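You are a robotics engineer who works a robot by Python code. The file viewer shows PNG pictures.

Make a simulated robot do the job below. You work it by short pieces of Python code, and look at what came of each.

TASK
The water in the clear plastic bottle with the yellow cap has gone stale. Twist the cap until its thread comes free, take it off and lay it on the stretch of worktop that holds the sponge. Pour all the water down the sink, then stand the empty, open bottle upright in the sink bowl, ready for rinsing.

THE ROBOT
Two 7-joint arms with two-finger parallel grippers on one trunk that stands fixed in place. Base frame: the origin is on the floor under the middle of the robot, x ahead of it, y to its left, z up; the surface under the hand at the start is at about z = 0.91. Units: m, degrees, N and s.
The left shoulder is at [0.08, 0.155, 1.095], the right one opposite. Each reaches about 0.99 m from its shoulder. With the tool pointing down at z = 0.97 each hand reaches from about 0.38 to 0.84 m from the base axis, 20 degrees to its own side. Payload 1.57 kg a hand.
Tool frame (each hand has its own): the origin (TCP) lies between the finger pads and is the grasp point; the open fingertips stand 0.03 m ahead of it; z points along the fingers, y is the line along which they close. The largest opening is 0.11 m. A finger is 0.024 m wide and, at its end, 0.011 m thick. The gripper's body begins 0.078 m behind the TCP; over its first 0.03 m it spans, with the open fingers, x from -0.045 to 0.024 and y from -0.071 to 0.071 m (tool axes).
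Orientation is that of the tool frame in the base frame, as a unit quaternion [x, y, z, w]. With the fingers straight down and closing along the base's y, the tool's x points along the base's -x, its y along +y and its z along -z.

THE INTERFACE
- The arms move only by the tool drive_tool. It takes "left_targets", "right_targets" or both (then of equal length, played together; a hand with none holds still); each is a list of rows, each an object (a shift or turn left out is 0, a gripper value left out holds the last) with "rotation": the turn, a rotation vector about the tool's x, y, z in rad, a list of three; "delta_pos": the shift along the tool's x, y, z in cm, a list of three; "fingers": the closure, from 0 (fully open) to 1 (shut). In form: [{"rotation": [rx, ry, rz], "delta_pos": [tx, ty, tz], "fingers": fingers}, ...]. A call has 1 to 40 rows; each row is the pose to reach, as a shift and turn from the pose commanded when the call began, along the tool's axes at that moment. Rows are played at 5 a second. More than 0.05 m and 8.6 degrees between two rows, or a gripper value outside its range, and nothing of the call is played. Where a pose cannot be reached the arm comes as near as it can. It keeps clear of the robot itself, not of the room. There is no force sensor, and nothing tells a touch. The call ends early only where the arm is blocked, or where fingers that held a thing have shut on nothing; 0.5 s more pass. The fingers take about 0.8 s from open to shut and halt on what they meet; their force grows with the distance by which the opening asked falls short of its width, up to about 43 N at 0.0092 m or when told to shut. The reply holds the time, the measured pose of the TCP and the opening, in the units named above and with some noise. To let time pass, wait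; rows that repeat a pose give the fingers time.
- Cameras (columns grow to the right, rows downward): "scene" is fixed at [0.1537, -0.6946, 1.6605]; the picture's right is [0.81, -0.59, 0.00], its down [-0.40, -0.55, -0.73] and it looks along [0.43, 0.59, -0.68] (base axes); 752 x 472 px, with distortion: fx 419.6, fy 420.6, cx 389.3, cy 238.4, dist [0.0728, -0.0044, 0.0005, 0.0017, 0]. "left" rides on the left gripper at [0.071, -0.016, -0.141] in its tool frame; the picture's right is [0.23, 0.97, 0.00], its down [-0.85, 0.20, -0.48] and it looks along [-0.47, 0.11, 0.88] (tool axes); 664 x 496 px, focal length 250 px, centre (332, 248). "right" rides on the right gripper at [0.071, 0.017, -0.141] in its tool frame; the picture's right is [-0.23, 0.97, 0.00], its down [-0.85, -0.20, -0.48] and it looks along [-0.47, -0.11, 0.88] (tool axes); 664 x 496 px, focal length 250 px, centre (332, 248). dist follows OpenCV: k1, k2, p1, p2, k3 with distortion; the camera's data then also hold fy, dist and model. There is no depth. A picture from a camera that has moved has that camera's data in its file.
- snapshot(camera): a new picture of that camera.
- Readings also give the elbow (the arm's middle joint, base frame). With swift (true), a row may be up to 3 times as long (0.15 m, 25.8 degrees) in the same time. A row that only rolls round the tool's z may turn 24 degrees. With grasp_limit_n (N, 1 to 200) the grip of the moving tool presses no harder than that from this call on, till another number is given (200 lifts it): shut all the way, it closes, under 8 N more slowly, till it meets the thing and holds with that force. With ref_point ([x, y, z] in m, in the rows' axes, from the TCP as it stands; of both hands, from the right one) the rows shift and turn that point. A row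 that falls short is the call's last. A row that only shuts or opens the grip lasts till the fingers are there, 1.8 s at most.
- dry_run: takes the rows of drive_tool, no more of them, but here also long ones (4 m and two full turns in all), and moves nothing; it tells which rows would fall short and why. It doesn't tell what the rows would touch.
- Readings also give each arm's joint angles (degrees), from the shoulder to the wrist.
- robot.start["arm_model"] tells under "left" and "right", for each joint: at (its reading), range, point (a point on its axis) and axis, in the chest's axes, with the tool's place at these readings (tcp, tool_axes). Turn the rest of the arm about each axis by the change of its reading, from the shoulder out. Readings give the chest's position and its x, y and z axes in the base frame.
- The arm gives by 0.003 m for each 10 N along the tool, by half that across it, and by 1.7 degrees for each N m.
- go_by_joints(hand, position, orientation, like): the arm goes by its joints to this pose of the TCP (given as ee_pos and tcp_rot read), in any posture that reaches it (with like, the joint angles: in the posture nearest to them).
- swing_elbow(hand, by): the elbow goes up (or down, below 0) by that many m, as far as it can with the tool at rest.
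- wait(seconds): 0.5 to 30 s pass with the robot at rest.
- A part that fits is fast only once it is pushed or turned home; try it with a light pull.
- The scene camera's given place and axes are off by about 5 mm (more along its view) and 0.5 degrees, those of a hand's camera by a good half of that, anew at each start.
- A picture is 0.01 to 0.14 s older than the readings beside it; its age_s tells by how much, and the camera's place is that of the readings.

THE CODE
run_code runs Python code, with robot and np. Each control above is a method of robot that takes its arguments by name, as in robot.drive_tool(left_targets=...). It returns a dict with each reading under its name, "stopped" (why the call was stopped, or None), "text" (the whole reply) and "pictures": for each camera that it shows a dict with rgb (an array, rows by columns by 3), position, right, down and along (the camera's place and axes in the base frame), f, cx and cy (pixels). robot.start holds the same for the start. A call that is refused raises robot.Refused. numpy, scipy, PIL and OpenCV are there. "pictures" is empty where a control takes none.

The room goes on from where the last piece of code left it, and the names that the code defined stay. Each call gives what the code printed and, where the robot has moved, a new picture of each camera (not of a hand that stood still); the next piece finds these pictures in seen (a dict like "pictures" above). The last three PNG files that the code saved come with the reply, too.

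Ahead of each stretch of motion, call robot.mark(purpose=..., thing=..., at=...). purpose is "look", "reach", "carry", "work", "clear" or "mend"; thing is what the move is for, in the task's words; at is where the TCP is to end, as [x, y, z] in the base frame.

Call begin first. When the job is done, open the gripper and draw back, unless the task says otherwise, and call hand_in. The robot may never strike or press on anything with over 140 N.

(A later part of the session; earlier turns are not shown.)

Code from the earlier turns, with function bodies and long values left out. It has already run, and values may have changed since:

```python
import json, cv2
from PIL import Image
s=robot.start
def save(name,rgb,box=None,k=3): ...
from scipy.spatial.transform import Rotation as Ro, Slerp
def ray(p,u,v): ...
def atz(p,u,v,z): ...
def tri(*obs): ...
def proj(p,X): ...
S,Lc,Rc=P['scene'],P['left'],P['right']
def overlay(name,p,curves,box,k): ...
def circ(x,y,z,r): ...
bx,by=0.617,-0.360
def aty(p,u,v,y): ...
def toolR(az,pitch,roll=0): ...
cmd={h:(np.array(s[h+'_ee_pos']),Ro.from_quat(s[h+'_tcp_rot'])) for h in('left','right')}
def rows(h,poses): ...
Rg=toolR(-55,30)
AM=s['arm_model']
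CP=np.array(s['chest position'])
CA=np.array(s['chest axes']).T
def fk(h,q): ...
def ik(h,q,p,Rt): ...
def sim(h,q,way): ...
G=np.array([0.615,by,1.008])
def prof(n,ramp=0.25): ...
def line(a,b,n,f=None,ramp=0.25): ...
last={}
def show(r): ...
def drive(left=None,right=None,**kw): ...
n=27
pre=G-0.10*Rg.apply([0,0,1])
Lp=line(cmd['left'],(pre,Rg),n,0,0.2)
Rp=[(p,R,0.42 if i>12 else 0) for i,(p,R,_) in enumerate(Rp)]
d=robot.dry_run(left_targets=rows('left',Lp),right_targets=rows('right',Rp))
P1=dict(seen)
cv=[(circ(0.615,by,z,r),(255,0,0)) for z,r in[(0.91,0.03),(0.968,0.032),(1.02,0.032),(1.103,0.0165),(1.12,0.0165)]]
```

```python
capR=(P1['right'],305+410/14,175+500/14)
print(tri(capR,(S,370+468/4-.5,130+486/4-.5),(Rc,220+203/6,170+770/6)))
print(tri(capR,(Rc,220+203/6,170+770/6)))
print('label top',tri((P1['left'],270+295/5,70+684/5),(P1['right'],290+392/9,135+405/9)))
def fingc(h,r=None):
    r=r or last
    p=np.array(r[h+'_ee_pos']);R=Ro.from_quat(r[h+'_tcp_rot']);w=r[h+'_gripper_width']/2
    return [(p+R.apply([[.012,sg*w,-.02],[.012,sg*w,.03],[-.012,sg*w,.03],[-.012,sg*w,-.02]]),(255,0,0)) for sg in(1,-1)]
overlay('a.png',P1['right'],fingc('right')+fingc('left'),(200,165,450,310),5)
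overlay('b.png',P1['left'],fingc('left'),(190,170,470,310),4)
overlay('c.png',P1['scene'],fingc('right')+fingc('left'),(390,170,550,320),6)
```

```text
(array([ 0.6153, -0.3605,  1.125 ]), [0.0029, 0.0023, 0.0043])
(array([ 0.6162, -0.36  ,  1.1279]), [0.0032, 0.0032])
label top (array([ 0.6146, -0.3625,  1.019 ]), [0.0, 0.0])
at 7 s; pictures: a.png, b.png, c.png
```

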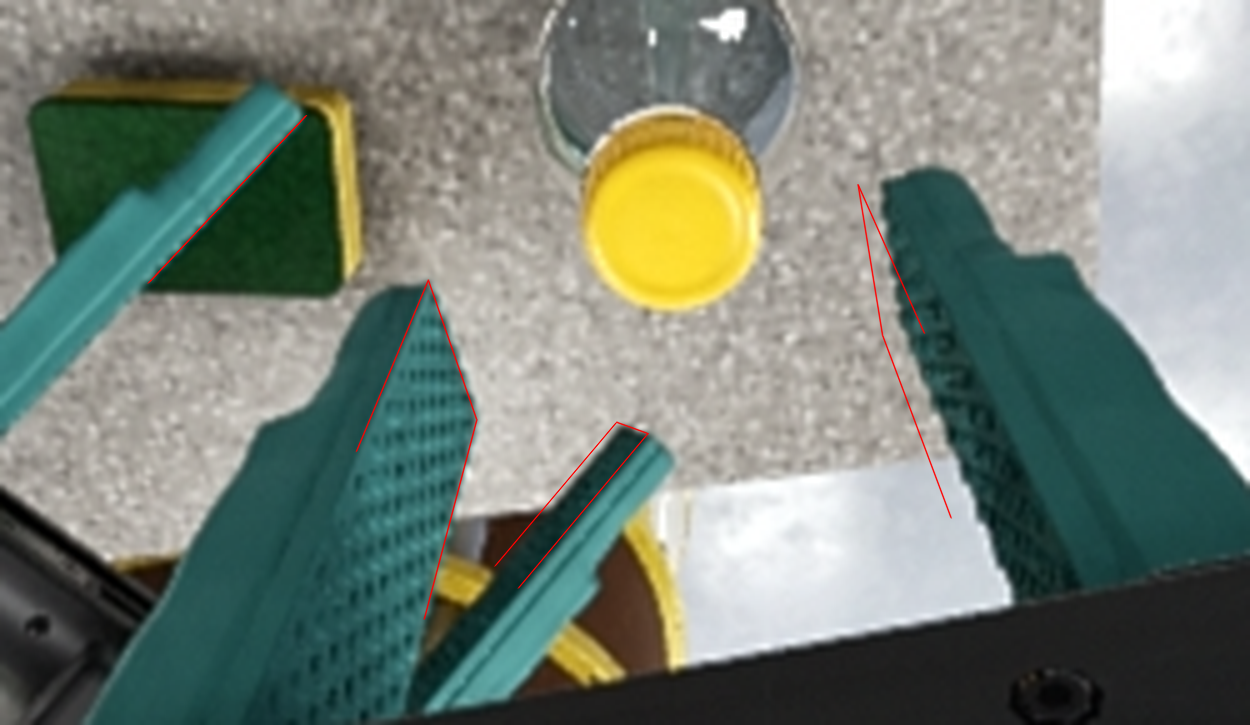

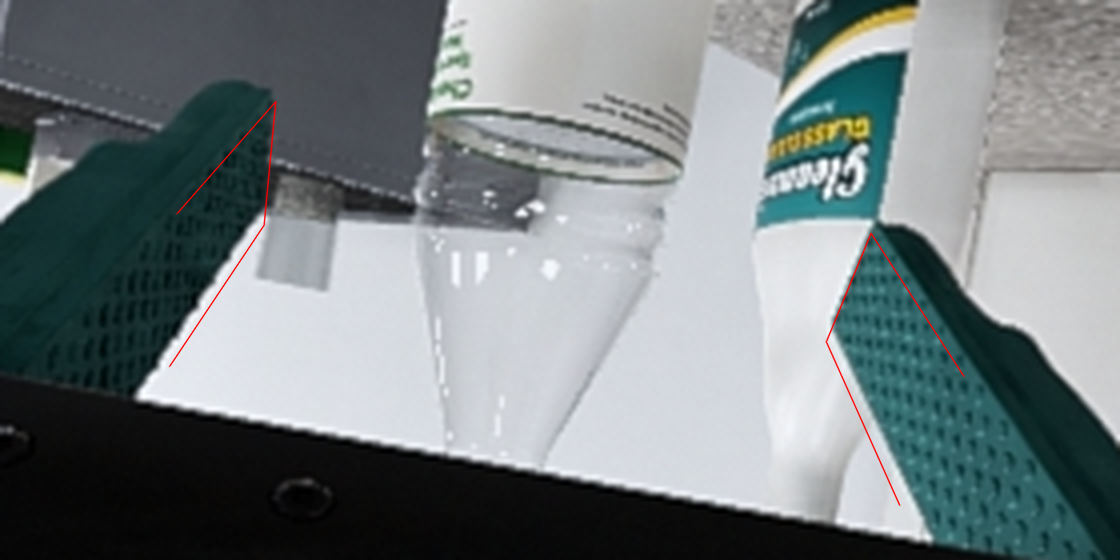

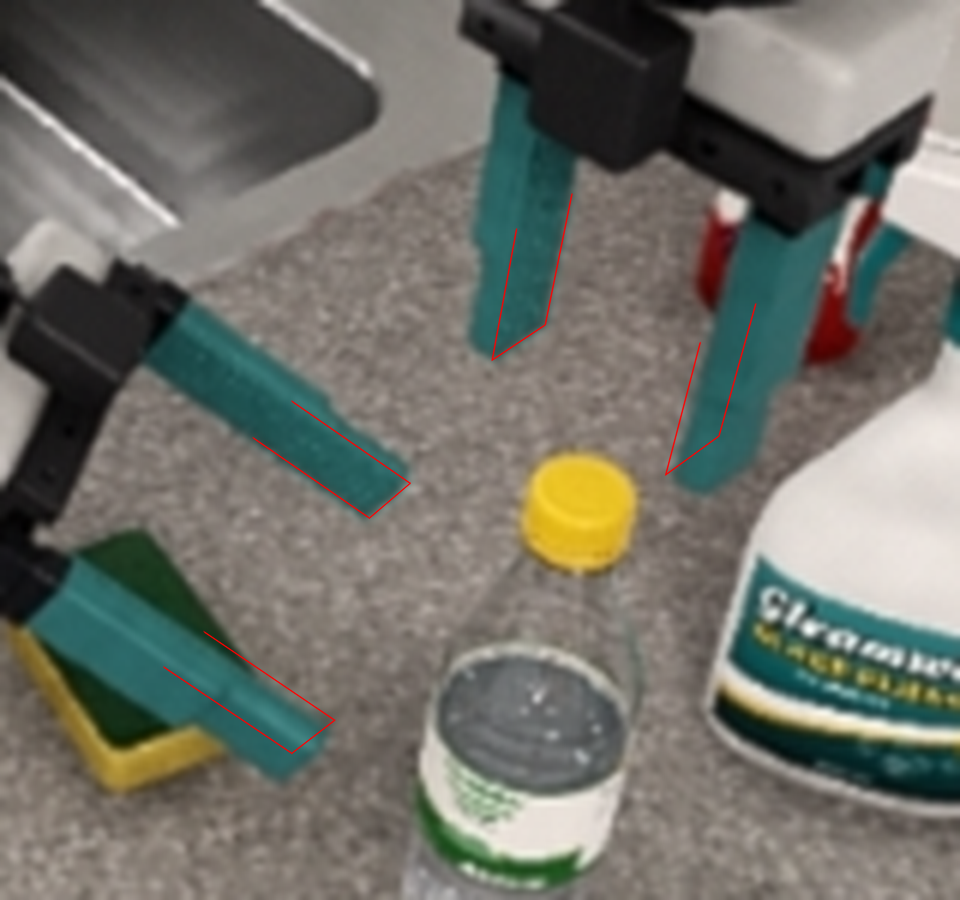

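```python
def avg(n=5,cam='left'):
    rs=[robot.snapshot(camera=cam) for _ in range(n)]
    if 'left_ee_pos' not in rs[0]: print(rs[0]['text']); return None
    return {h:(np.mean([r[h+'_ee_pos'] for r in rs],0),np.std([r[h+'_ee_pos'] for r in rs],0)) for h in('left','right')}
a=avg(); print(a)
off={h:(a[h][0] if a else np.array(last[h+'_ee_pos']))-cmd[h][0] for h in('left','right')}
print(off)
B=np.array([0.6132,-0.3610])
Gl=np.r_[B,1.004]-off['left']; Gr=np.r_[B,1.139]-off['right']
robot.mark(purpose='reach',thing='clear plastic bottle (left hand) and its yellow cap (right hand)',at=Gl.tolist())
r=drive(line(cmd['left'],(Gl,Rg),7),line(cmd['right'],(Gr,toolR(-180,90)),7))
if not r['stopped']: r=drive(left=[(Gl,Rg,1)],grasp_limit_n=28)
```

```text
taken
None
{'left': array([-0.0024,  0.0011,  0.0027]), 'right': array([-0.0014, -0.0004,  0.0002])}
t 8.5 stopped None
left [0.6134, -0.3616, 1.0033] err [-0.0022  0.0005  0.002 ] rot err [-0.03 -0.05 -0.01] w 0.1102 [-29.9, 46.9, 14.0, 100.3, -9.7, -18.0, -12.7] [0.3469, 0.0325, 1.3592]
right [0.613, -0.3607, 1.1388] err [-0.0016 -0.0001  0.    ] rot err [ 0.11 -0.34 -0.11] w 0.0636 [-2.3, 27.2, -29.3, 74.7, 4.9, 77.0, 155.5] [0.2921, -0.2183, 1.4236]
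t 10.6 stopped None
left [0.6134, -0.3617, 1.0036] err [-0.0022  0.0004  0.0023] rot err [0.13 0.04 0.06] w 0.0607 [-30.0, 46.8, 13.9, 100.3, -9.7, -17.8, -12.7] [0.3447, 0.0324, 1.359]
right [0.6132, -0.3609, 1.139] err [-0.0014 -0.0003  0.0002] rot err [ 0.11 -0.34 -0.11] w 0.0636 [-2.3, 27.2, -29.2, 74.6, 4.9, 77.1, 155.4] [0.2921, -0.2183, 1.4236]
at 11 s; pictures: scene, right, left
```

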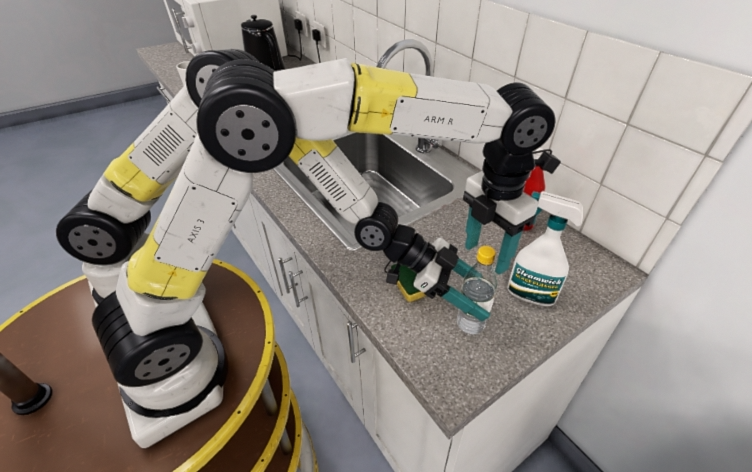

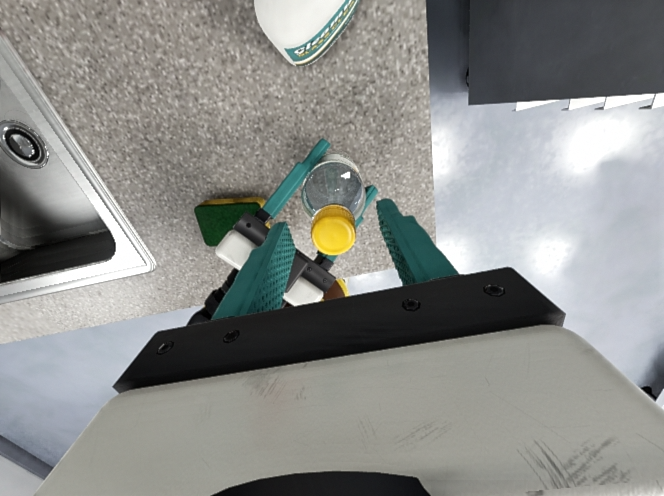

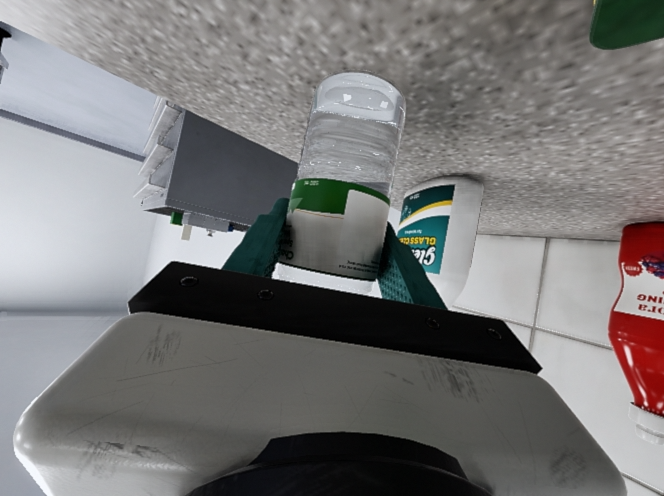

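```python
P2=dict(seen)
cv=[(circ(*B,z,r),(0,0,255)) for z,r in[(1.105,0.016),(1.122,0.0155)]]
overlay('a.png',P2['right'],fingc('right')+cv,(260,170,410,290),7)
overlay('c.png',P2['scene'],fingc('right')+cv,(450,215,530,295),12)
save('b.png',P2['scene']['rgb'],(350,20,470,170),6)
```

```text
at 11 s; pictures: a.png, c.png, b.png
```

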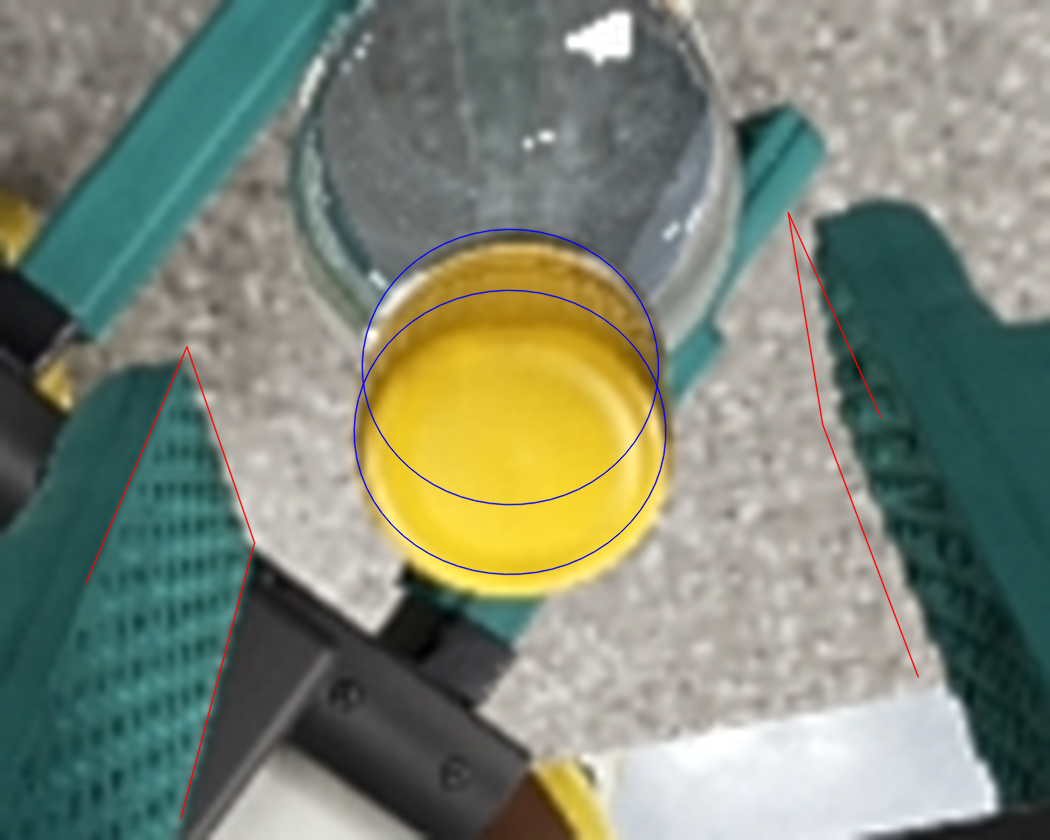

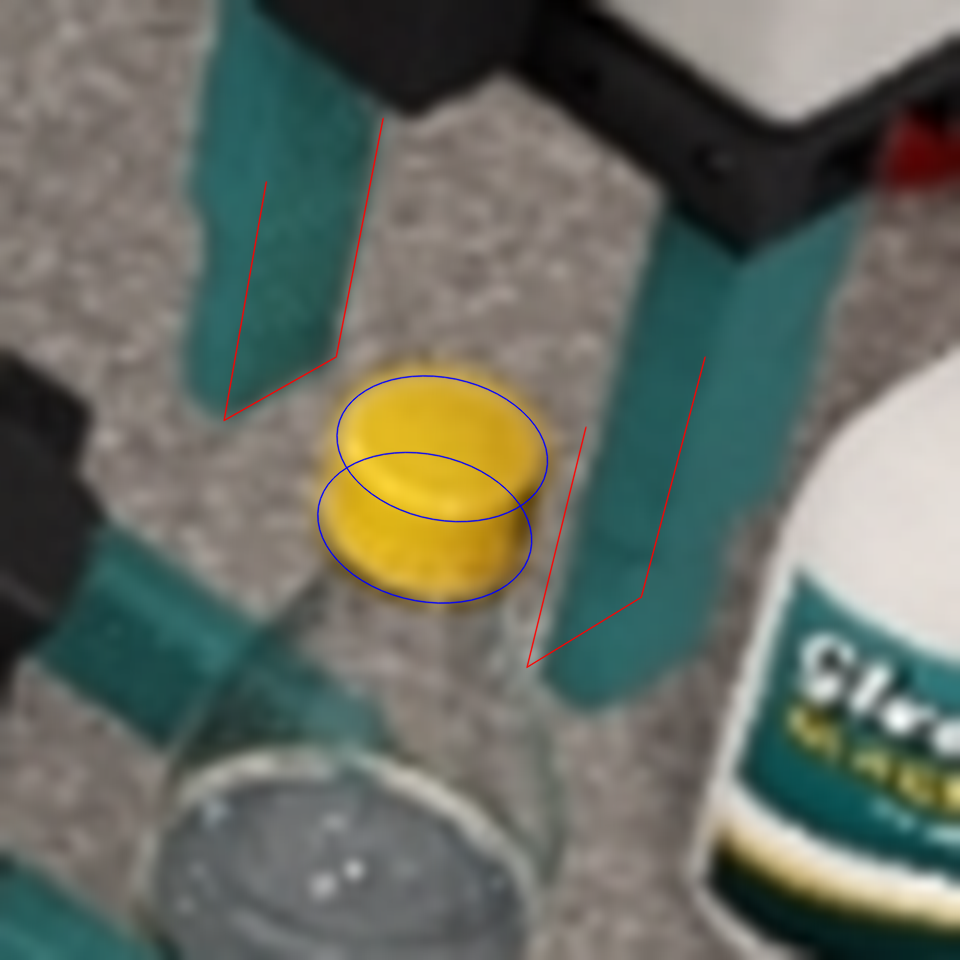

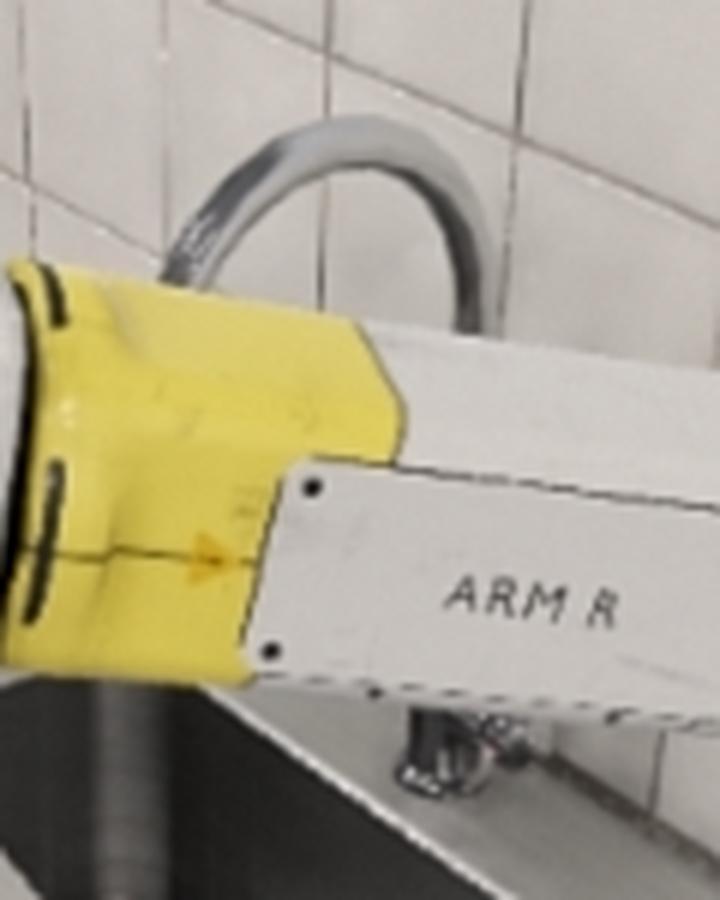

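```python
Gr=cmd['right'][0]+np.array([-0.0012,0.0007,0])
robot.mark(purpose='reach',thing='yellow cap',at=Gr.tolist())
r=drive(right=[(Gr,cmd['right'][1],0.42),(Gr,cmd['right'][1],1)],grasp_limit_n=200)
def twist(deg,rise,n,dry=False):
    rw=[{'rotation':[0,0,float(-np.radians(deg)*t)],'delta_pos':[0,0,float(-rise*100*t)]} for t in prof(n,0.2)]
    if dry: return robot.dry_run(right_targets=rw)['text']
    r=robot.drive_tool(right_targets=rw)
    p,R=cmd['right']; cmd['right']=(p+[0,0,rise],R*Ro.from_rotvec([0,0,-np.radians(deg)]))
    last.update(r);show(r);print(r['text']);return r
d=twist(340,0.0025,22,True);print(d)
if 0.025<r['right_gripper_width']<0.036 and d=='every row is in reach':
    robot.mark(purpose='work',thing='yellow cap',at=(Gr+[0,0,0.0025]).tolist())
    r=twist(340,0.0025,22)
```

```text
t 11.9 stopped None
left [0.6129, -0.3616, 1.0036] err [-0.0027  0.0005  0.0023] rot err [ 0.1  -0.01  0.01] w 0.0601 [-30.1, 46.8, 13.8, 100.4, -9.6, -18.0, -12.7] [0.3447, 0.0324, 1.359]
right [0.6114, -0.3613, 1.1381] err [-0.002  -0.0014 -0.0007] rot err [ 0.34 -0.23  0.11] w 0.0301 [-2.3, 27.1, -29.2, 74.8, 4.9, 77.2, 155.3] [0.2903, -0.2209, 1.4247]
every row is in reach
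t 16.6 stopped None
left [0.6133, -0.3616, 1.0036] err [-0.0023  0.0005  0.0023] rot err [ 0.06  0.01 -0.13] w 0.0601 [-29.9, 46.8, 13.9, 100.3, -9.7, -17.9, -12.7] [0.3447, 0.0324, 1.359]
right [0.6128, -0.3615, 1.1412] err [-0.0006 -0.0016 -0.0001] rot err [ 0.11 -0.02  0.3 ] w 0.0301 [38.4, 28.1, 34.5, 74.3, -24.8, 81.4, -164.0] [0.2592, -0.3205, 1.4052]
t: 16.6
left_ee_pos: [0.6133, -0.3616, 1.0036]
left_tcp_rot: [0.401, 0.768, -0.231, 0.443]
left_gripper_width: 0.0601
left_joint angles: [-29.9, 46.8, 13.9, 100.3, -9.7, -17.9, -12.7]
left_elbow: [0.3447, 0.0324, 1.359]
right_ee_pos: [0.6128, -0.3615, 1.1412]
right_tcp_rot: [0.985, -0.171, 0.0, -0.001]
right_gripper_width: 0.0301
right_joint angles: [38.4, 28.1, 34.5, 74.3, -24.8, 81.4, -164.0]
right_elbow: [0.2592, -0.3205, 1.4052]
right joints allow a turn about the tool's z of: [360.0, -10.0]
chest position: [0.0827, -0.0022, 1.0947]
chest axes: [[1.0, 0.0, -0.0033], [0.0, 1.0, 0.0013], [0.0033, -0.0013, 1.0]]
at 17 s; pictures: scene, right
```

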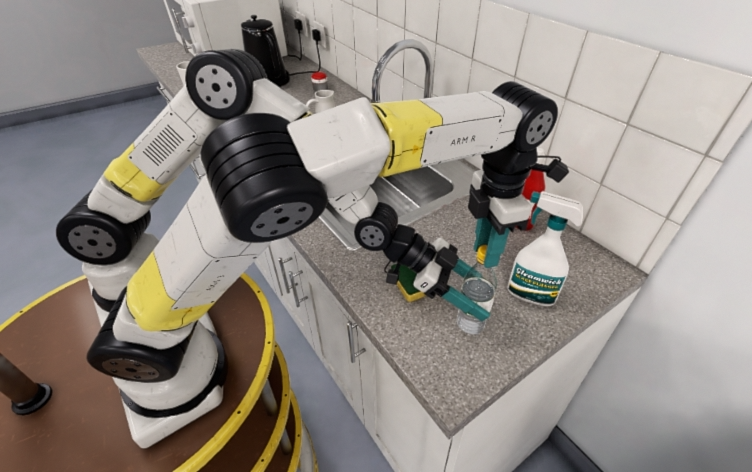

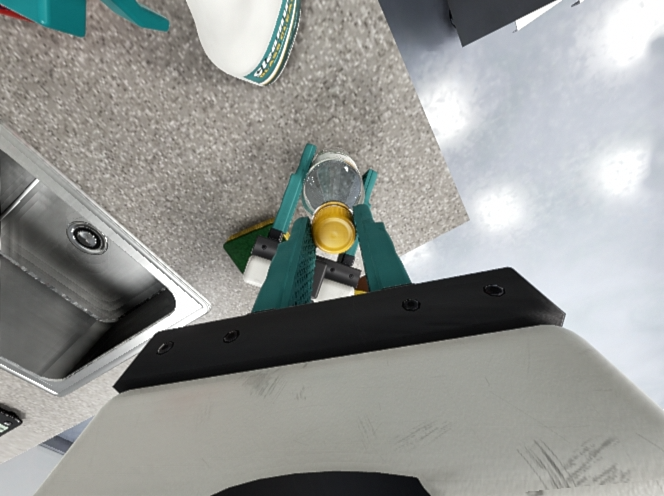

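```python
P3=dict(seen); P3['left']=robot.snapshot(camera='left')['pictures']['left']
def side(name,ims,box,k):
    Image.fromarray(np.hstack([np.array(Image.fromarray(i).crop(box).resize(((box[2]-box[0])*k,(box[3]-box[1])*k),Image.LANCZOS)) for i in ims])).save(name)
side('a.png',[P2['left']['rgb'],P3['left']['rgb']],(260,60,430,300),4)
side('b.png',[P2['right']['rgb'],P3['right']['rgb']],(295,180,375,265),9)
side('c.png',[P2['scene']['rgb'],P3['scene']['rgb']],(460,230,515,295),12)
print('spout',aty(P3['scene'],375,100,0.236),aty(P3['scene'],376,80,0.236))
```

```text
spout [0.7812 0.236  1.1371] [0.786  0.236  1.1913]
at 17 s; pictures: a.png, b.png, c.png
```

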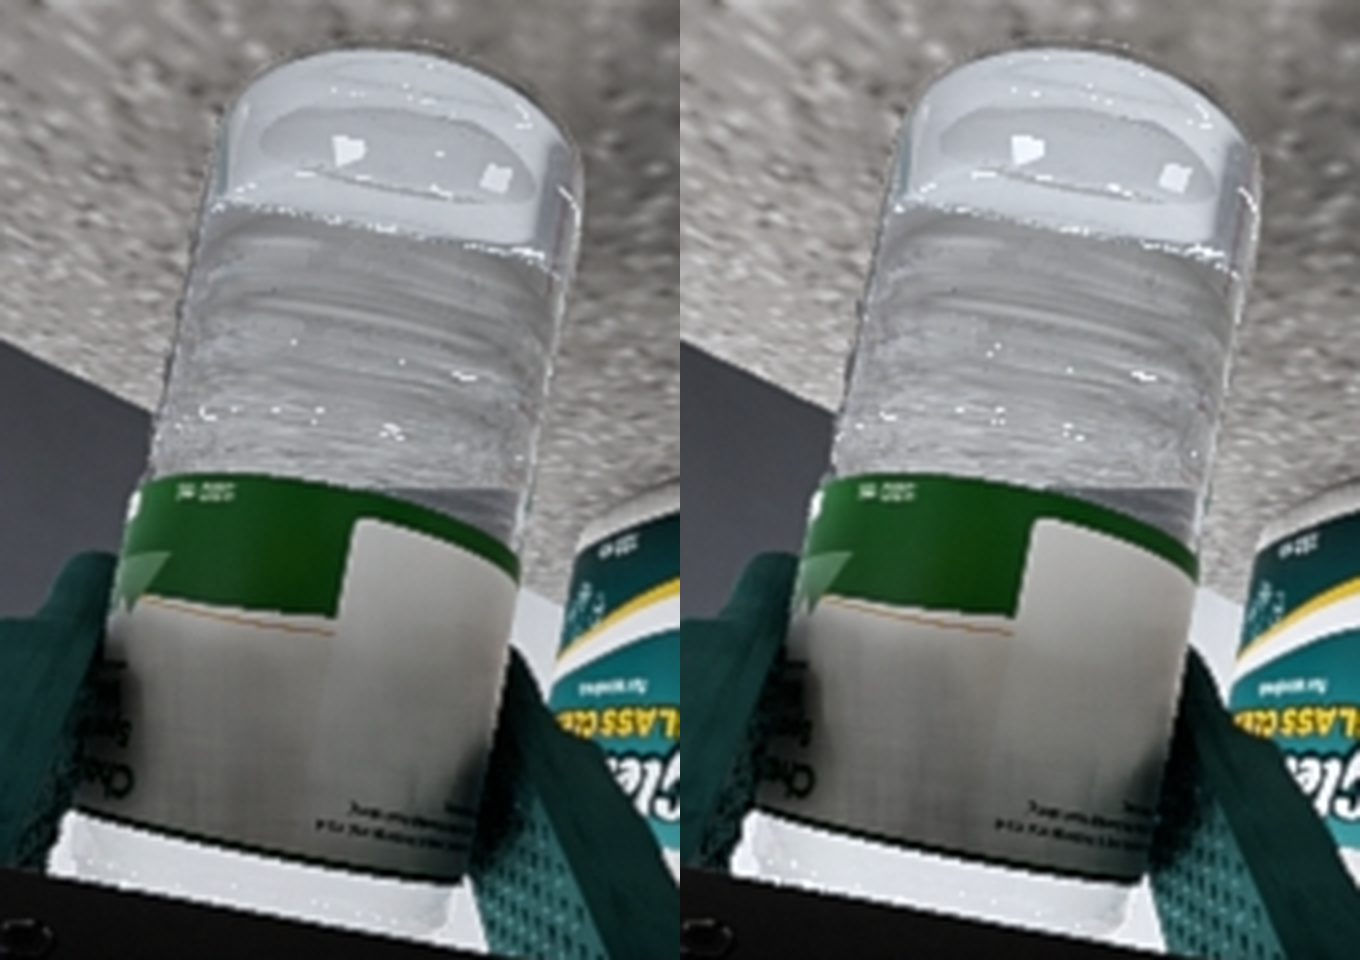

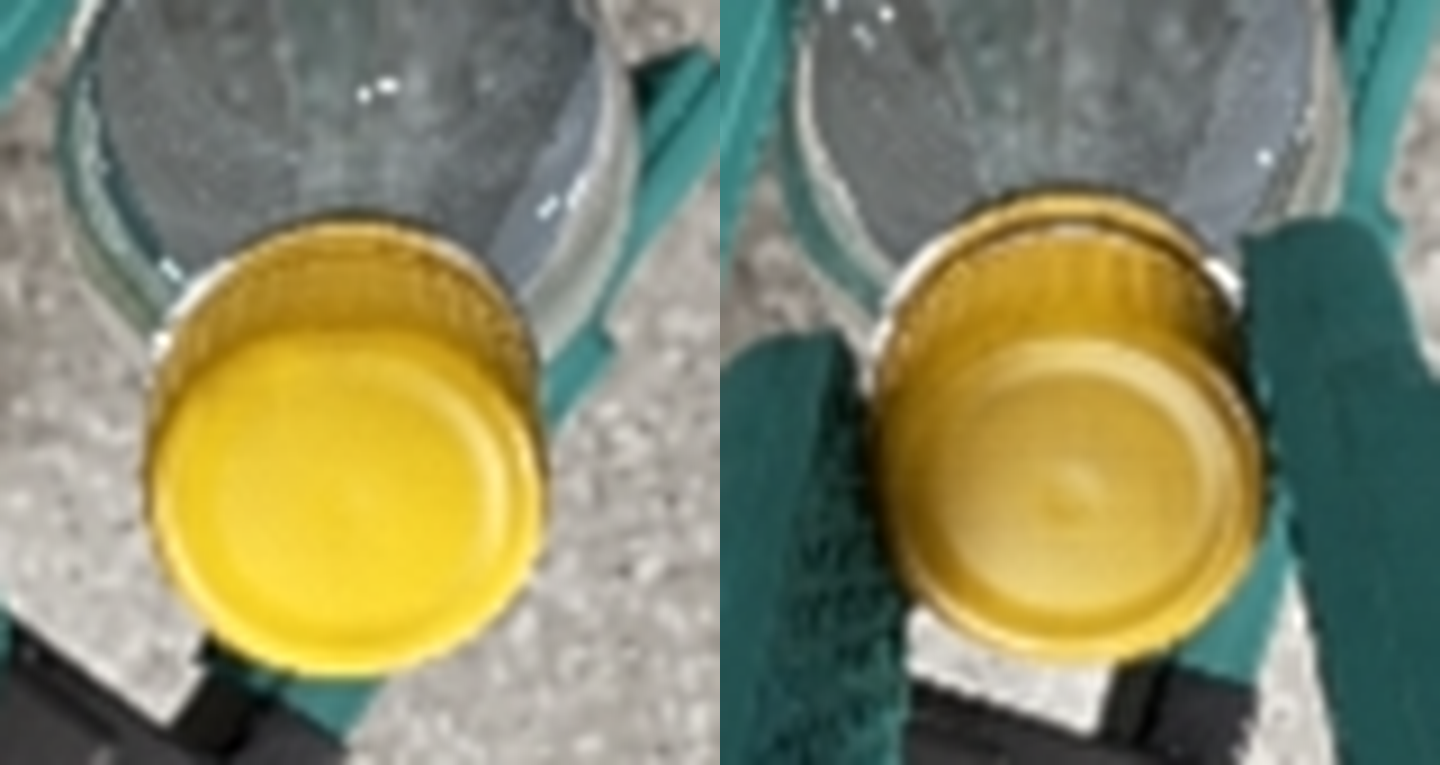

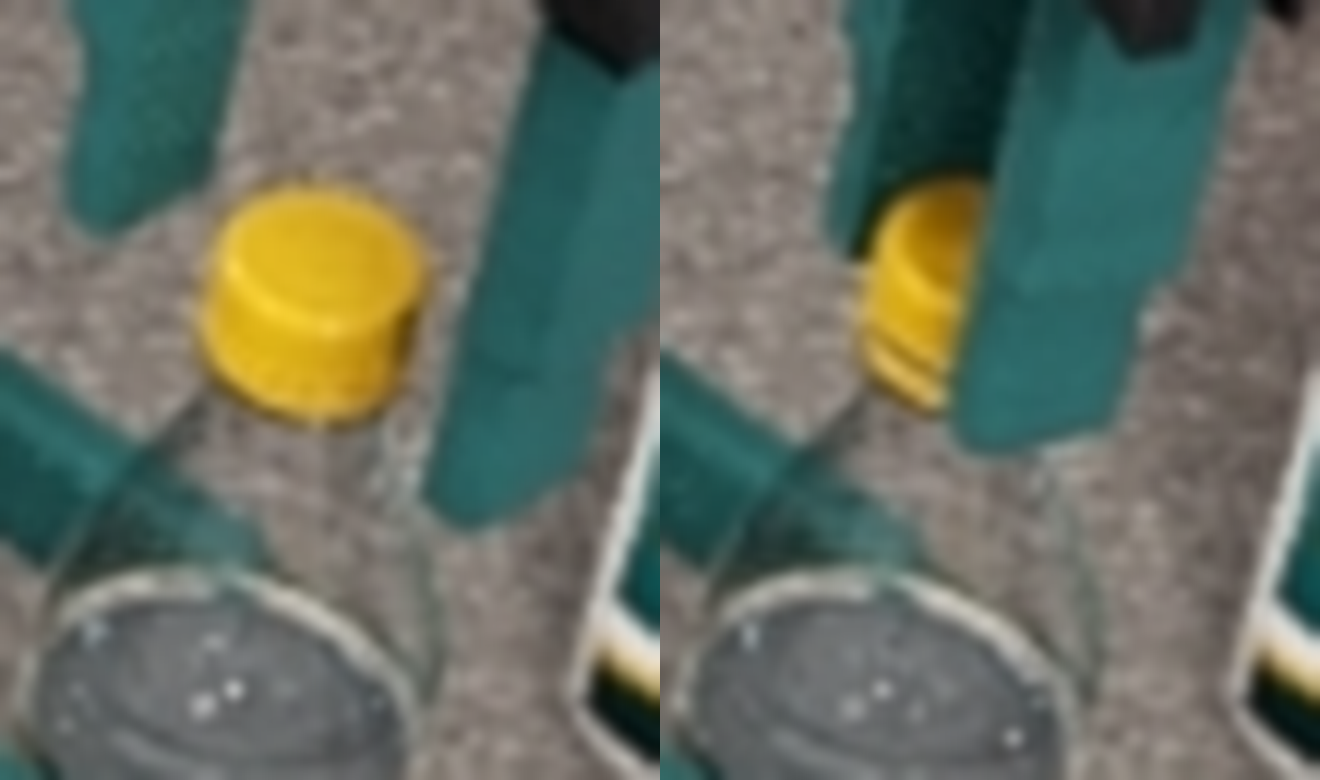

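```python
p,R=cmd['right']
robot.mark(purpose='work',thing='yellow cap',at=(p+[0,0,0.004]).tolist())
r=drive(right=[(p+[0,0,0.002],R),(p+[0,0,0.004],R)])
P4={c:robot.snapshot(camera=c)['pictures'][c] for c in('scene','right','left')}
side('b.png',[P3['right']['rgb'],P4['right']['rgb']],(295,180,375,265),9)
side('c.png',[P3['scene']['rgb'],P4['scene']['rgb']],(460,230,515,295),12)
```

```text
t 17.3 stopped None
left [0.6134, -0.3616, 1.0036] err [-0.0022  0.0005  0.0023] rot err [ 0.09  0.18 -0.02] w 0.0601 [-29.9, 46.8, 14.0, 100.3, -9.7, -17.8, -12.6] [0.3483, 0.0329, 1.357]
right [0.6124, -0.3609, 1.1455] err [-0.001  -0.001   0.0002] rot err [ 0.11 -0.02  0.19] w 0.0301 [38.1, 28.1, 34.5, 73.7, -24.7, 82.1, -163.9] [0.2603, -0.3224, 1.4043]
at 17 s; pictures: scene, right, b.png, c.png
```

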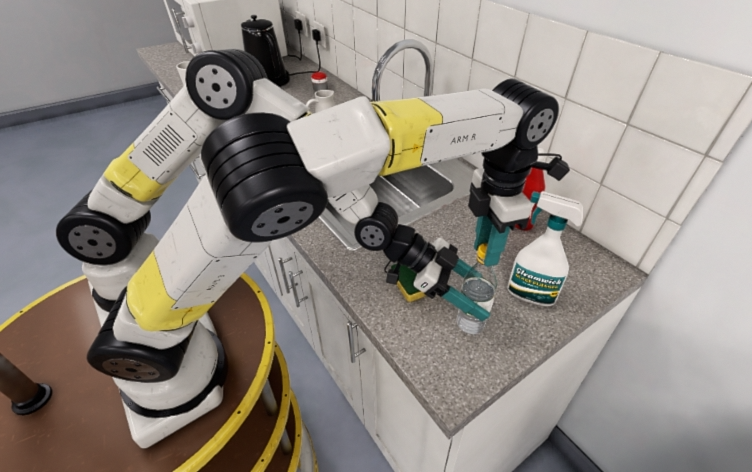

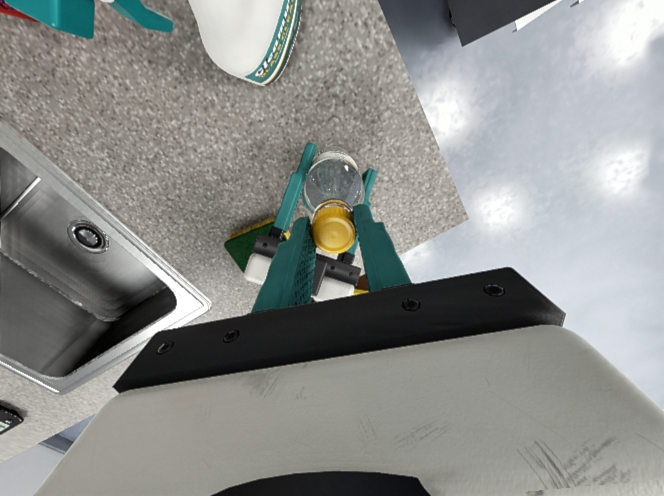

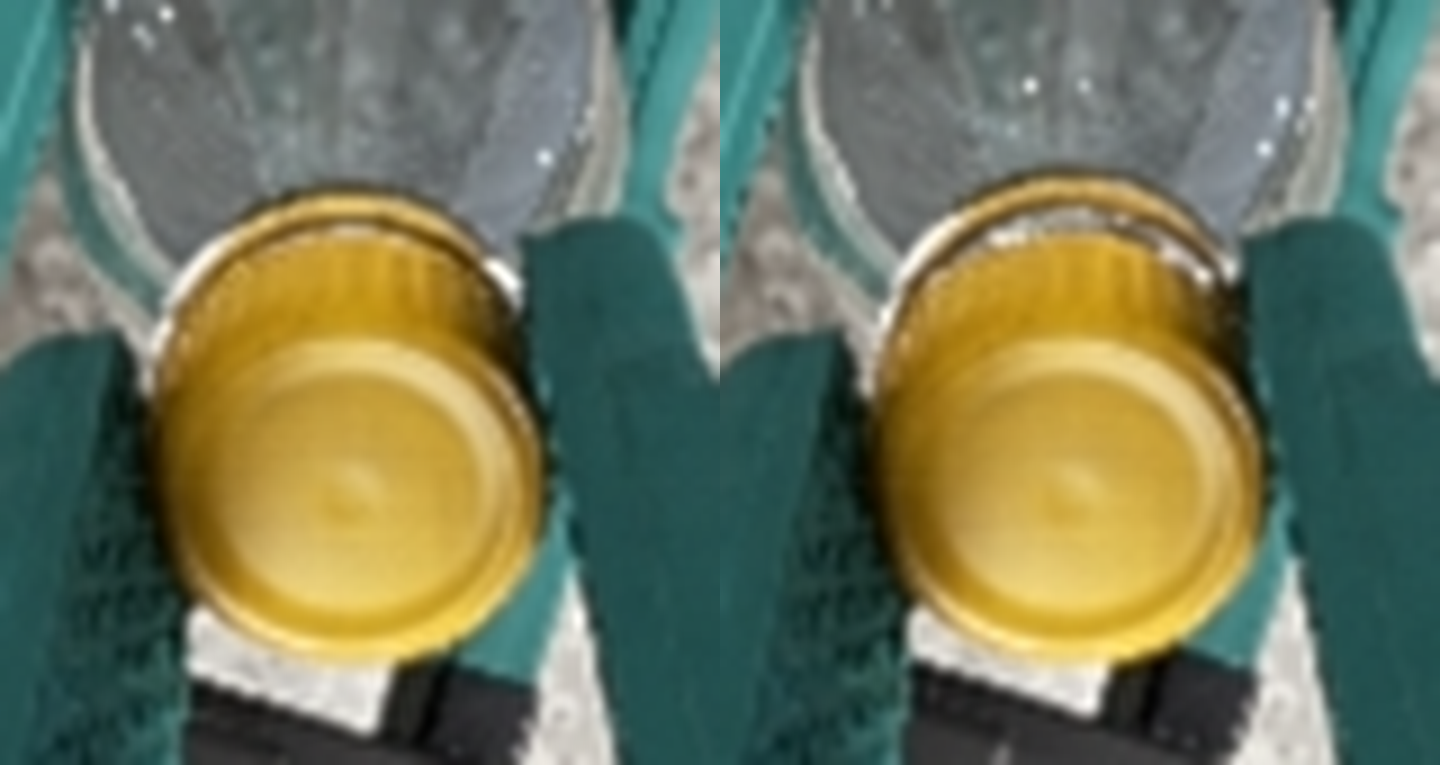

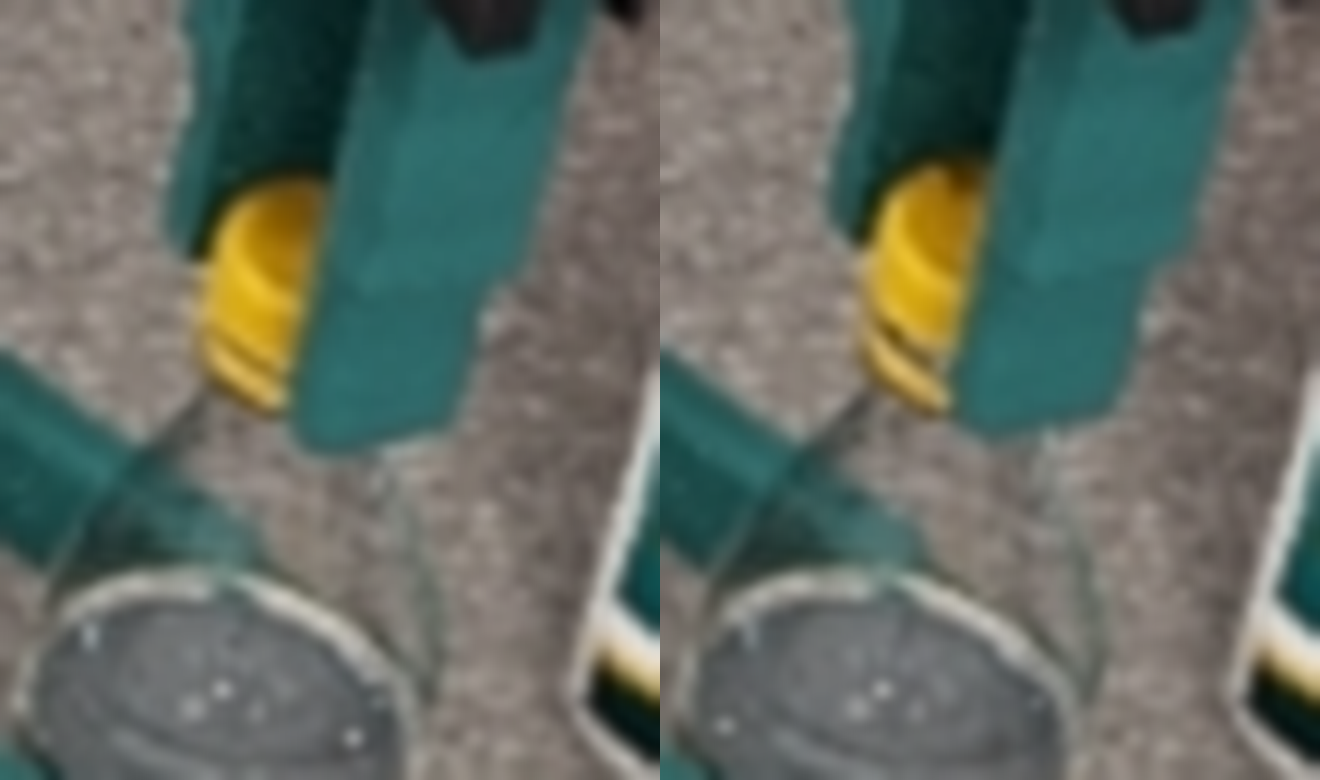

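```python
def ortho(p,xs,ys,z):
    X,Y=np.meshgrid(xs,ys);uv=proj(p,np.stack([X.ravel(),Y.ravel(),np.full(X.size,z)],1)).astype(np.float32)-0.5
    g=cv2.cvtColor(p['rgb'],cv2.COLOR_RGB2GRAY).astype(np.float32)
    o=cv2.remap(g,uv[:,0].reshape(X.shape),uv[:,1].reshape(X.shape),cv2.INTER_LINEAR)
    return cv2.GaussianBlur(o,(0,0),1.5)-cv2.GaussianBlur(o,(0,0),8)
def height(pa,pb,c,z0=0.91,h=0.025,m=0.015):
    xs=np.arange(-h,h,0.0005);xl=np.arange(-h-m,h+m,0.0005)
    A=ortho(pa,c[0]+xs,c[1]+xs,z0);Bb=ortho(pb,c[0]+xl,c[1]+xl,z0)
    _,mx,_,loc=cv2.minMaxLoc(cv2.matchTemplate(Bb,A,cv2.TM_CCOEFF_NORMED))
    d=np.array(loc)*0.0005-m
    return round(mx,2),d,tri((pa,*proj(pa,[c[0],c[1],z0])[0]),(pb,*proj(pb,[c[0]+d[0],c[1]+d[1],z0])[0]))
for c in[(0.53,-0.33),(0.58,-0.295),(0.67,-0.28)]: print('L',height(P1['left'],P2['left'],c))
for c in[(0.70,-0.25),(0.72,-0.15),(0.68,-0.1)]:
    print('R-L',height(P1['right'],P1['left'],c)); print('R-R0',height(P1['right'],Rc,c));print('R-R',height(P1['right'],P2['right'],c))
print('drain',tri((P1['right'],35,112),(P2['right'],22,144),(P3['right'],87,238),(S,220+617/4,20+767/4),(Rc,400+420/4,80+543/4),(Lc,230+446/4,130+429/4)))
print('trigger',tri((P3['right'],168,28),(S,370+652/4,130+372/4)))
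```

```text
L (0.05, array([-0.002,  0.007]), (array([ 0.5245, -0.3141,  0.9234]), [0.0018, 0.0018]))
L (0.26, array([ 0.    , -0.0005]), (array([ 0.5815, -0.2966,  0.908 ]), [0.0, 0.0]))
L (0.96, array([-0.0015, -0.0005]), (array([ 0.6734, -0.2818,  0.9072]), [0.0002, 0.0002]))
R-L (0.93, array([-0.003,  0.   ]), (array([ 0.6997, -0.2502,  0.9086]), [0.0007, 0.0007]))
R-R0 (0.92, array([0.006, 0.004]), (array([ 0.7018, -0.2481,  0.9132]), [0.0033, 0.0033]))
R-R (0.98, array([0.    , 0.0015]), (array([ 0.6992, -0.2565,  0.9325]), [0.0002, 0.0002]))
R-L (0.18, array([-0.004 , -0.0015]), (array([ 0.7198, -0.1503,  0.9083]), [0.0011, 0.0011]))
R-R0 (0.92, array([0.006, 0.004]), (array([ 0.7217, -0.1485,  0.9127]), [0.0031, 0.0031]))
R-R (0.98, array([0.    , 0.0015]), (array([ 0.7187, -0.1577,  0.9247]), [0.0002, 0.0002]))
R-L (0.0, array([-0.015, -0.015]), (array([ 0.6785, -0.1056,  0.9049]), [0.0076, 0.0076]))
R-R0 (0.94, array([0.006, 0.004]), (array([ 0.6818, -0.0989,  0.9131]), [0.0031, 0.0031]))
R-R (0.98, array([0.   , 0.002]), (array([ 0.6803, -0.1112,  0.9273]), [0.0001, 0.0001]))
drain (array([0.7715, 0.2409, 0.7422]), [0.0026, 0.0028, 0.0032, 0.0035, 0.0046, 0.0035])
trigger (array([ 0.7559, -0.3483,  1.1093]), [0.0015, 0.0015])
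at 17 s; pictures: none, as the robot has not moved
```

```python
from math import comb
def bez(C,n,ramp=0.25):
    C=np.array(C,float);k=len(C)-1;u=np.linspace(0,1,400)
    X=sum(comb(k,i)*(u**i*(1-u)**(k-i))[:,None]*C[i] for i in range(k+1))
    sA=np.r_[0,np.cumsum(np.linalg.norm(np.diff(X,axis=0),axis=1))];t=prof(n,ramp)
    return np.stack([np.interp(t*sA[-1],sA,X[:,j]) for j in range(3)],1),t
pl,Rl=cmd['left'];pr,Rr=cmd['right']
GL0=pl.copy()
E=np.array([0.69,0.07,1.05])
X,t=bez([pl,pl+[0,0,0.06],pl+[0.015,0.05,0.065],E+[-0.02,-0.2,0.01],E],19,0.3)
Lp=[(pl,Rl)]*3+[(x,toolR(-55+22*tt,30)) for x,tt in zip(X,t)]
C=np.array([0.565,-0.35,0.9395])
X1,_=bez([pr,pr+[0,0,0.05],pr+[0,0,0.06],pr+[-0.012,-0.008,0.06]],7,0.3)
q=X1[-1]
X2,t2=bez([q,q+[-0.035,-0.01,0],C+[0,0,0.2],C],15,0.4)
Rp=[(x,Rr) for x in X1]+[(x,Rr) for x in X2]
for a,c in zip(Lp,Rp): print(np.round(a[0],3),np.round(c[0],3),'horiz',round(np.linalg.norm((a[0]-c[0])[:2]),3),'tip over mouth',round(c[0][2]-0.03-(a[0][2]+0.121),3))
d=robot.dry_run(left_targets=rows('left',Lp),right_targets=rows('right',Rp)); print(d['text'])
```

```text
[ 0.616 -0.362  1.001] [ 0.613 -0.36   1.149] horiz 0.003 tip over mouth -0.004
[ 0.616 -0.362  1.001] [ 0.613 -0.36   1.158] horiz 0.003 tip over mouth 0.006
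[ 0.616 -0.362  1.001] [ 0.613 -0.36   1.172] horiz 0.003 tip over mouth 0.02
[ 0.616 -0.362  1.004] [ 0.613 -0.36   1.186] horiz 0.003 tip over mouth 0.031
[ 0.616 -0.361  1.014] [ 0.61  -0.362  1.2  ] horiz 0.006 tip over mouth 0.035
[ 0.617 -0.356  1.028] [ 0.604 -0.366  1.205] horiz 0.017 tip over mouth 0.026
[ 0.621 -0.341  1.042] [ 0.601 -0.368  1.205] horiz 0.034 tip over mouth 0.012
[ 0.627 -0.315  1.052] [ 0.599 -0.369  1.205] horiz 0.06 tip over mouth 0.003
[ 0.634 -0.282  1.057] [ 0.592 -0.37   1.203] horiz 0.097 tip over mouth -0.005
[ 0.642 -0.248  1.059] [ 0.582 -0.37   1.194] horiz 0.135 tip over mouth -0.016
[ 0.648 -0.214  1.06 ] [ 0.575 -0.367  1.178] horiz 0.17 tip over mouth -0.033
[ 0.655 -0.179  1.059] [ 0.571 -0.364  1.155] horiz 0.203 tip over mouth -0.056
[ 0.661 -0.144  1.059] [ 0.568 -0.36   1.127] horiz 0.235 tip over mouth -0.083
[ 0.666 -0.11   1.058] [ 0.567 -0.357  1.096] horiz 0.266 tip over mouth -0.113
[ 0.672 -0.075  1.057] [ 0.566 -0.354  1.064] horiz 0.299 tip over mouth -0.143
[ 0.677 -0.04   1.055] [ 0.565 -0.352  1.033] horiz 0.331 tip over mouth -0.173
[ 0.681 -0.007  1.054] [ 0.565 -0.351  1.005] horiz 0.364 tip over mouth -0.2
[0.685 0.021 1.052] [ 0.565 -0.35   0.981] horiz 0.39 tip over mouth -0.222
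[0.687 0.042 1.051] [ 0.565 -0.35   0.963] horiz 0.411 tip over mouth -0.239
[0.689 0.058 1.051] [ 0.565 -0.35   0.95 ] horiz 0.426 tip over mouth -0.252
[0.69  0.067 1.05 ] [ 0.565 -0.35   0.942] horiz 0.435 tip over mouth -0.259
[0.69 0.07 1.05] [ 0.565 -0.35   0.94 ] horiz 0.438 tip over mouth -0.262
every row is in reach
at 17 s; pictures: scene
```

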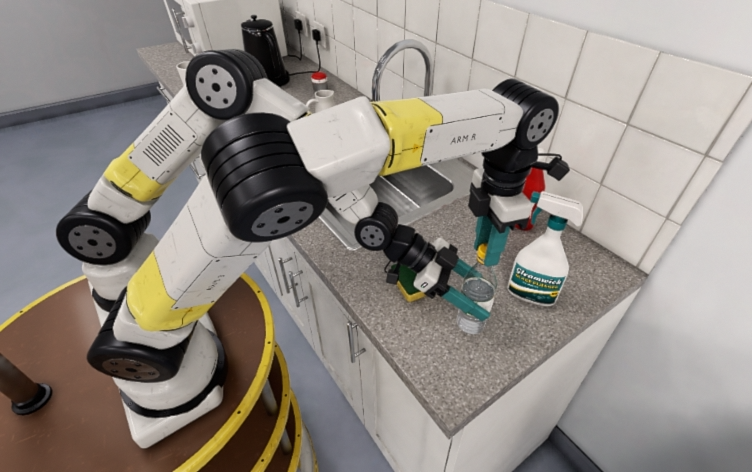

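```python
X1,_=bez([pr,pr+[0,0,0.055],pr+[0,0,0.068],pr+[-0.012,-0.008,0.068]],7,0.3)
q=X1[-1]
X2,t2=bez([q,q+[-0.035,-0.01,0],C+[0,0,0.2],C],15,0.4)
Rp=[(x,Rr) for x in X1]+[(x,Rr) for x in X2]
robot.mark(purpose='carry',thing='yellow cap to the worktop by the sponge (right hand), open bottle to the sink (left hand)',at=C.tolist())
r=drive(Lp,Rp)
P5={c:robot.snapshot(camera=c)['pictures'][c] for c in('scene','right','left')}
side('b.png',[P4['right']['rgb'],P5['right']['rgb']],(295,180,375,265),9)
save('c.png',P5['scene']['rgb'],(390,260,510,360),8)
```

```text
t 22.3 stopped None
left [0.689, 0.0728, 1.0519] err [-0.001   0.0028  0.0019] rot err [0.39 0.07 0.06] w 0.0543 [31.8, 27.9, 36.1, 120.2, -44.3, -16.4, 4.4] [0.2731, 0.2985, 1.4079]
right [0.5648, -0.3495, 0.9405] err [-0.0002  0.0005  0.001 ] rot err [ 0.11 -0.02  0.08] w 0.0301 [42.3, 32.7, 29.7, 102.0, -32.0, 50.7, -156.1] [0.2689, -0.3504, 1.3786]
at 22 s; pictures: scene, right, left, b.png, c.png
```

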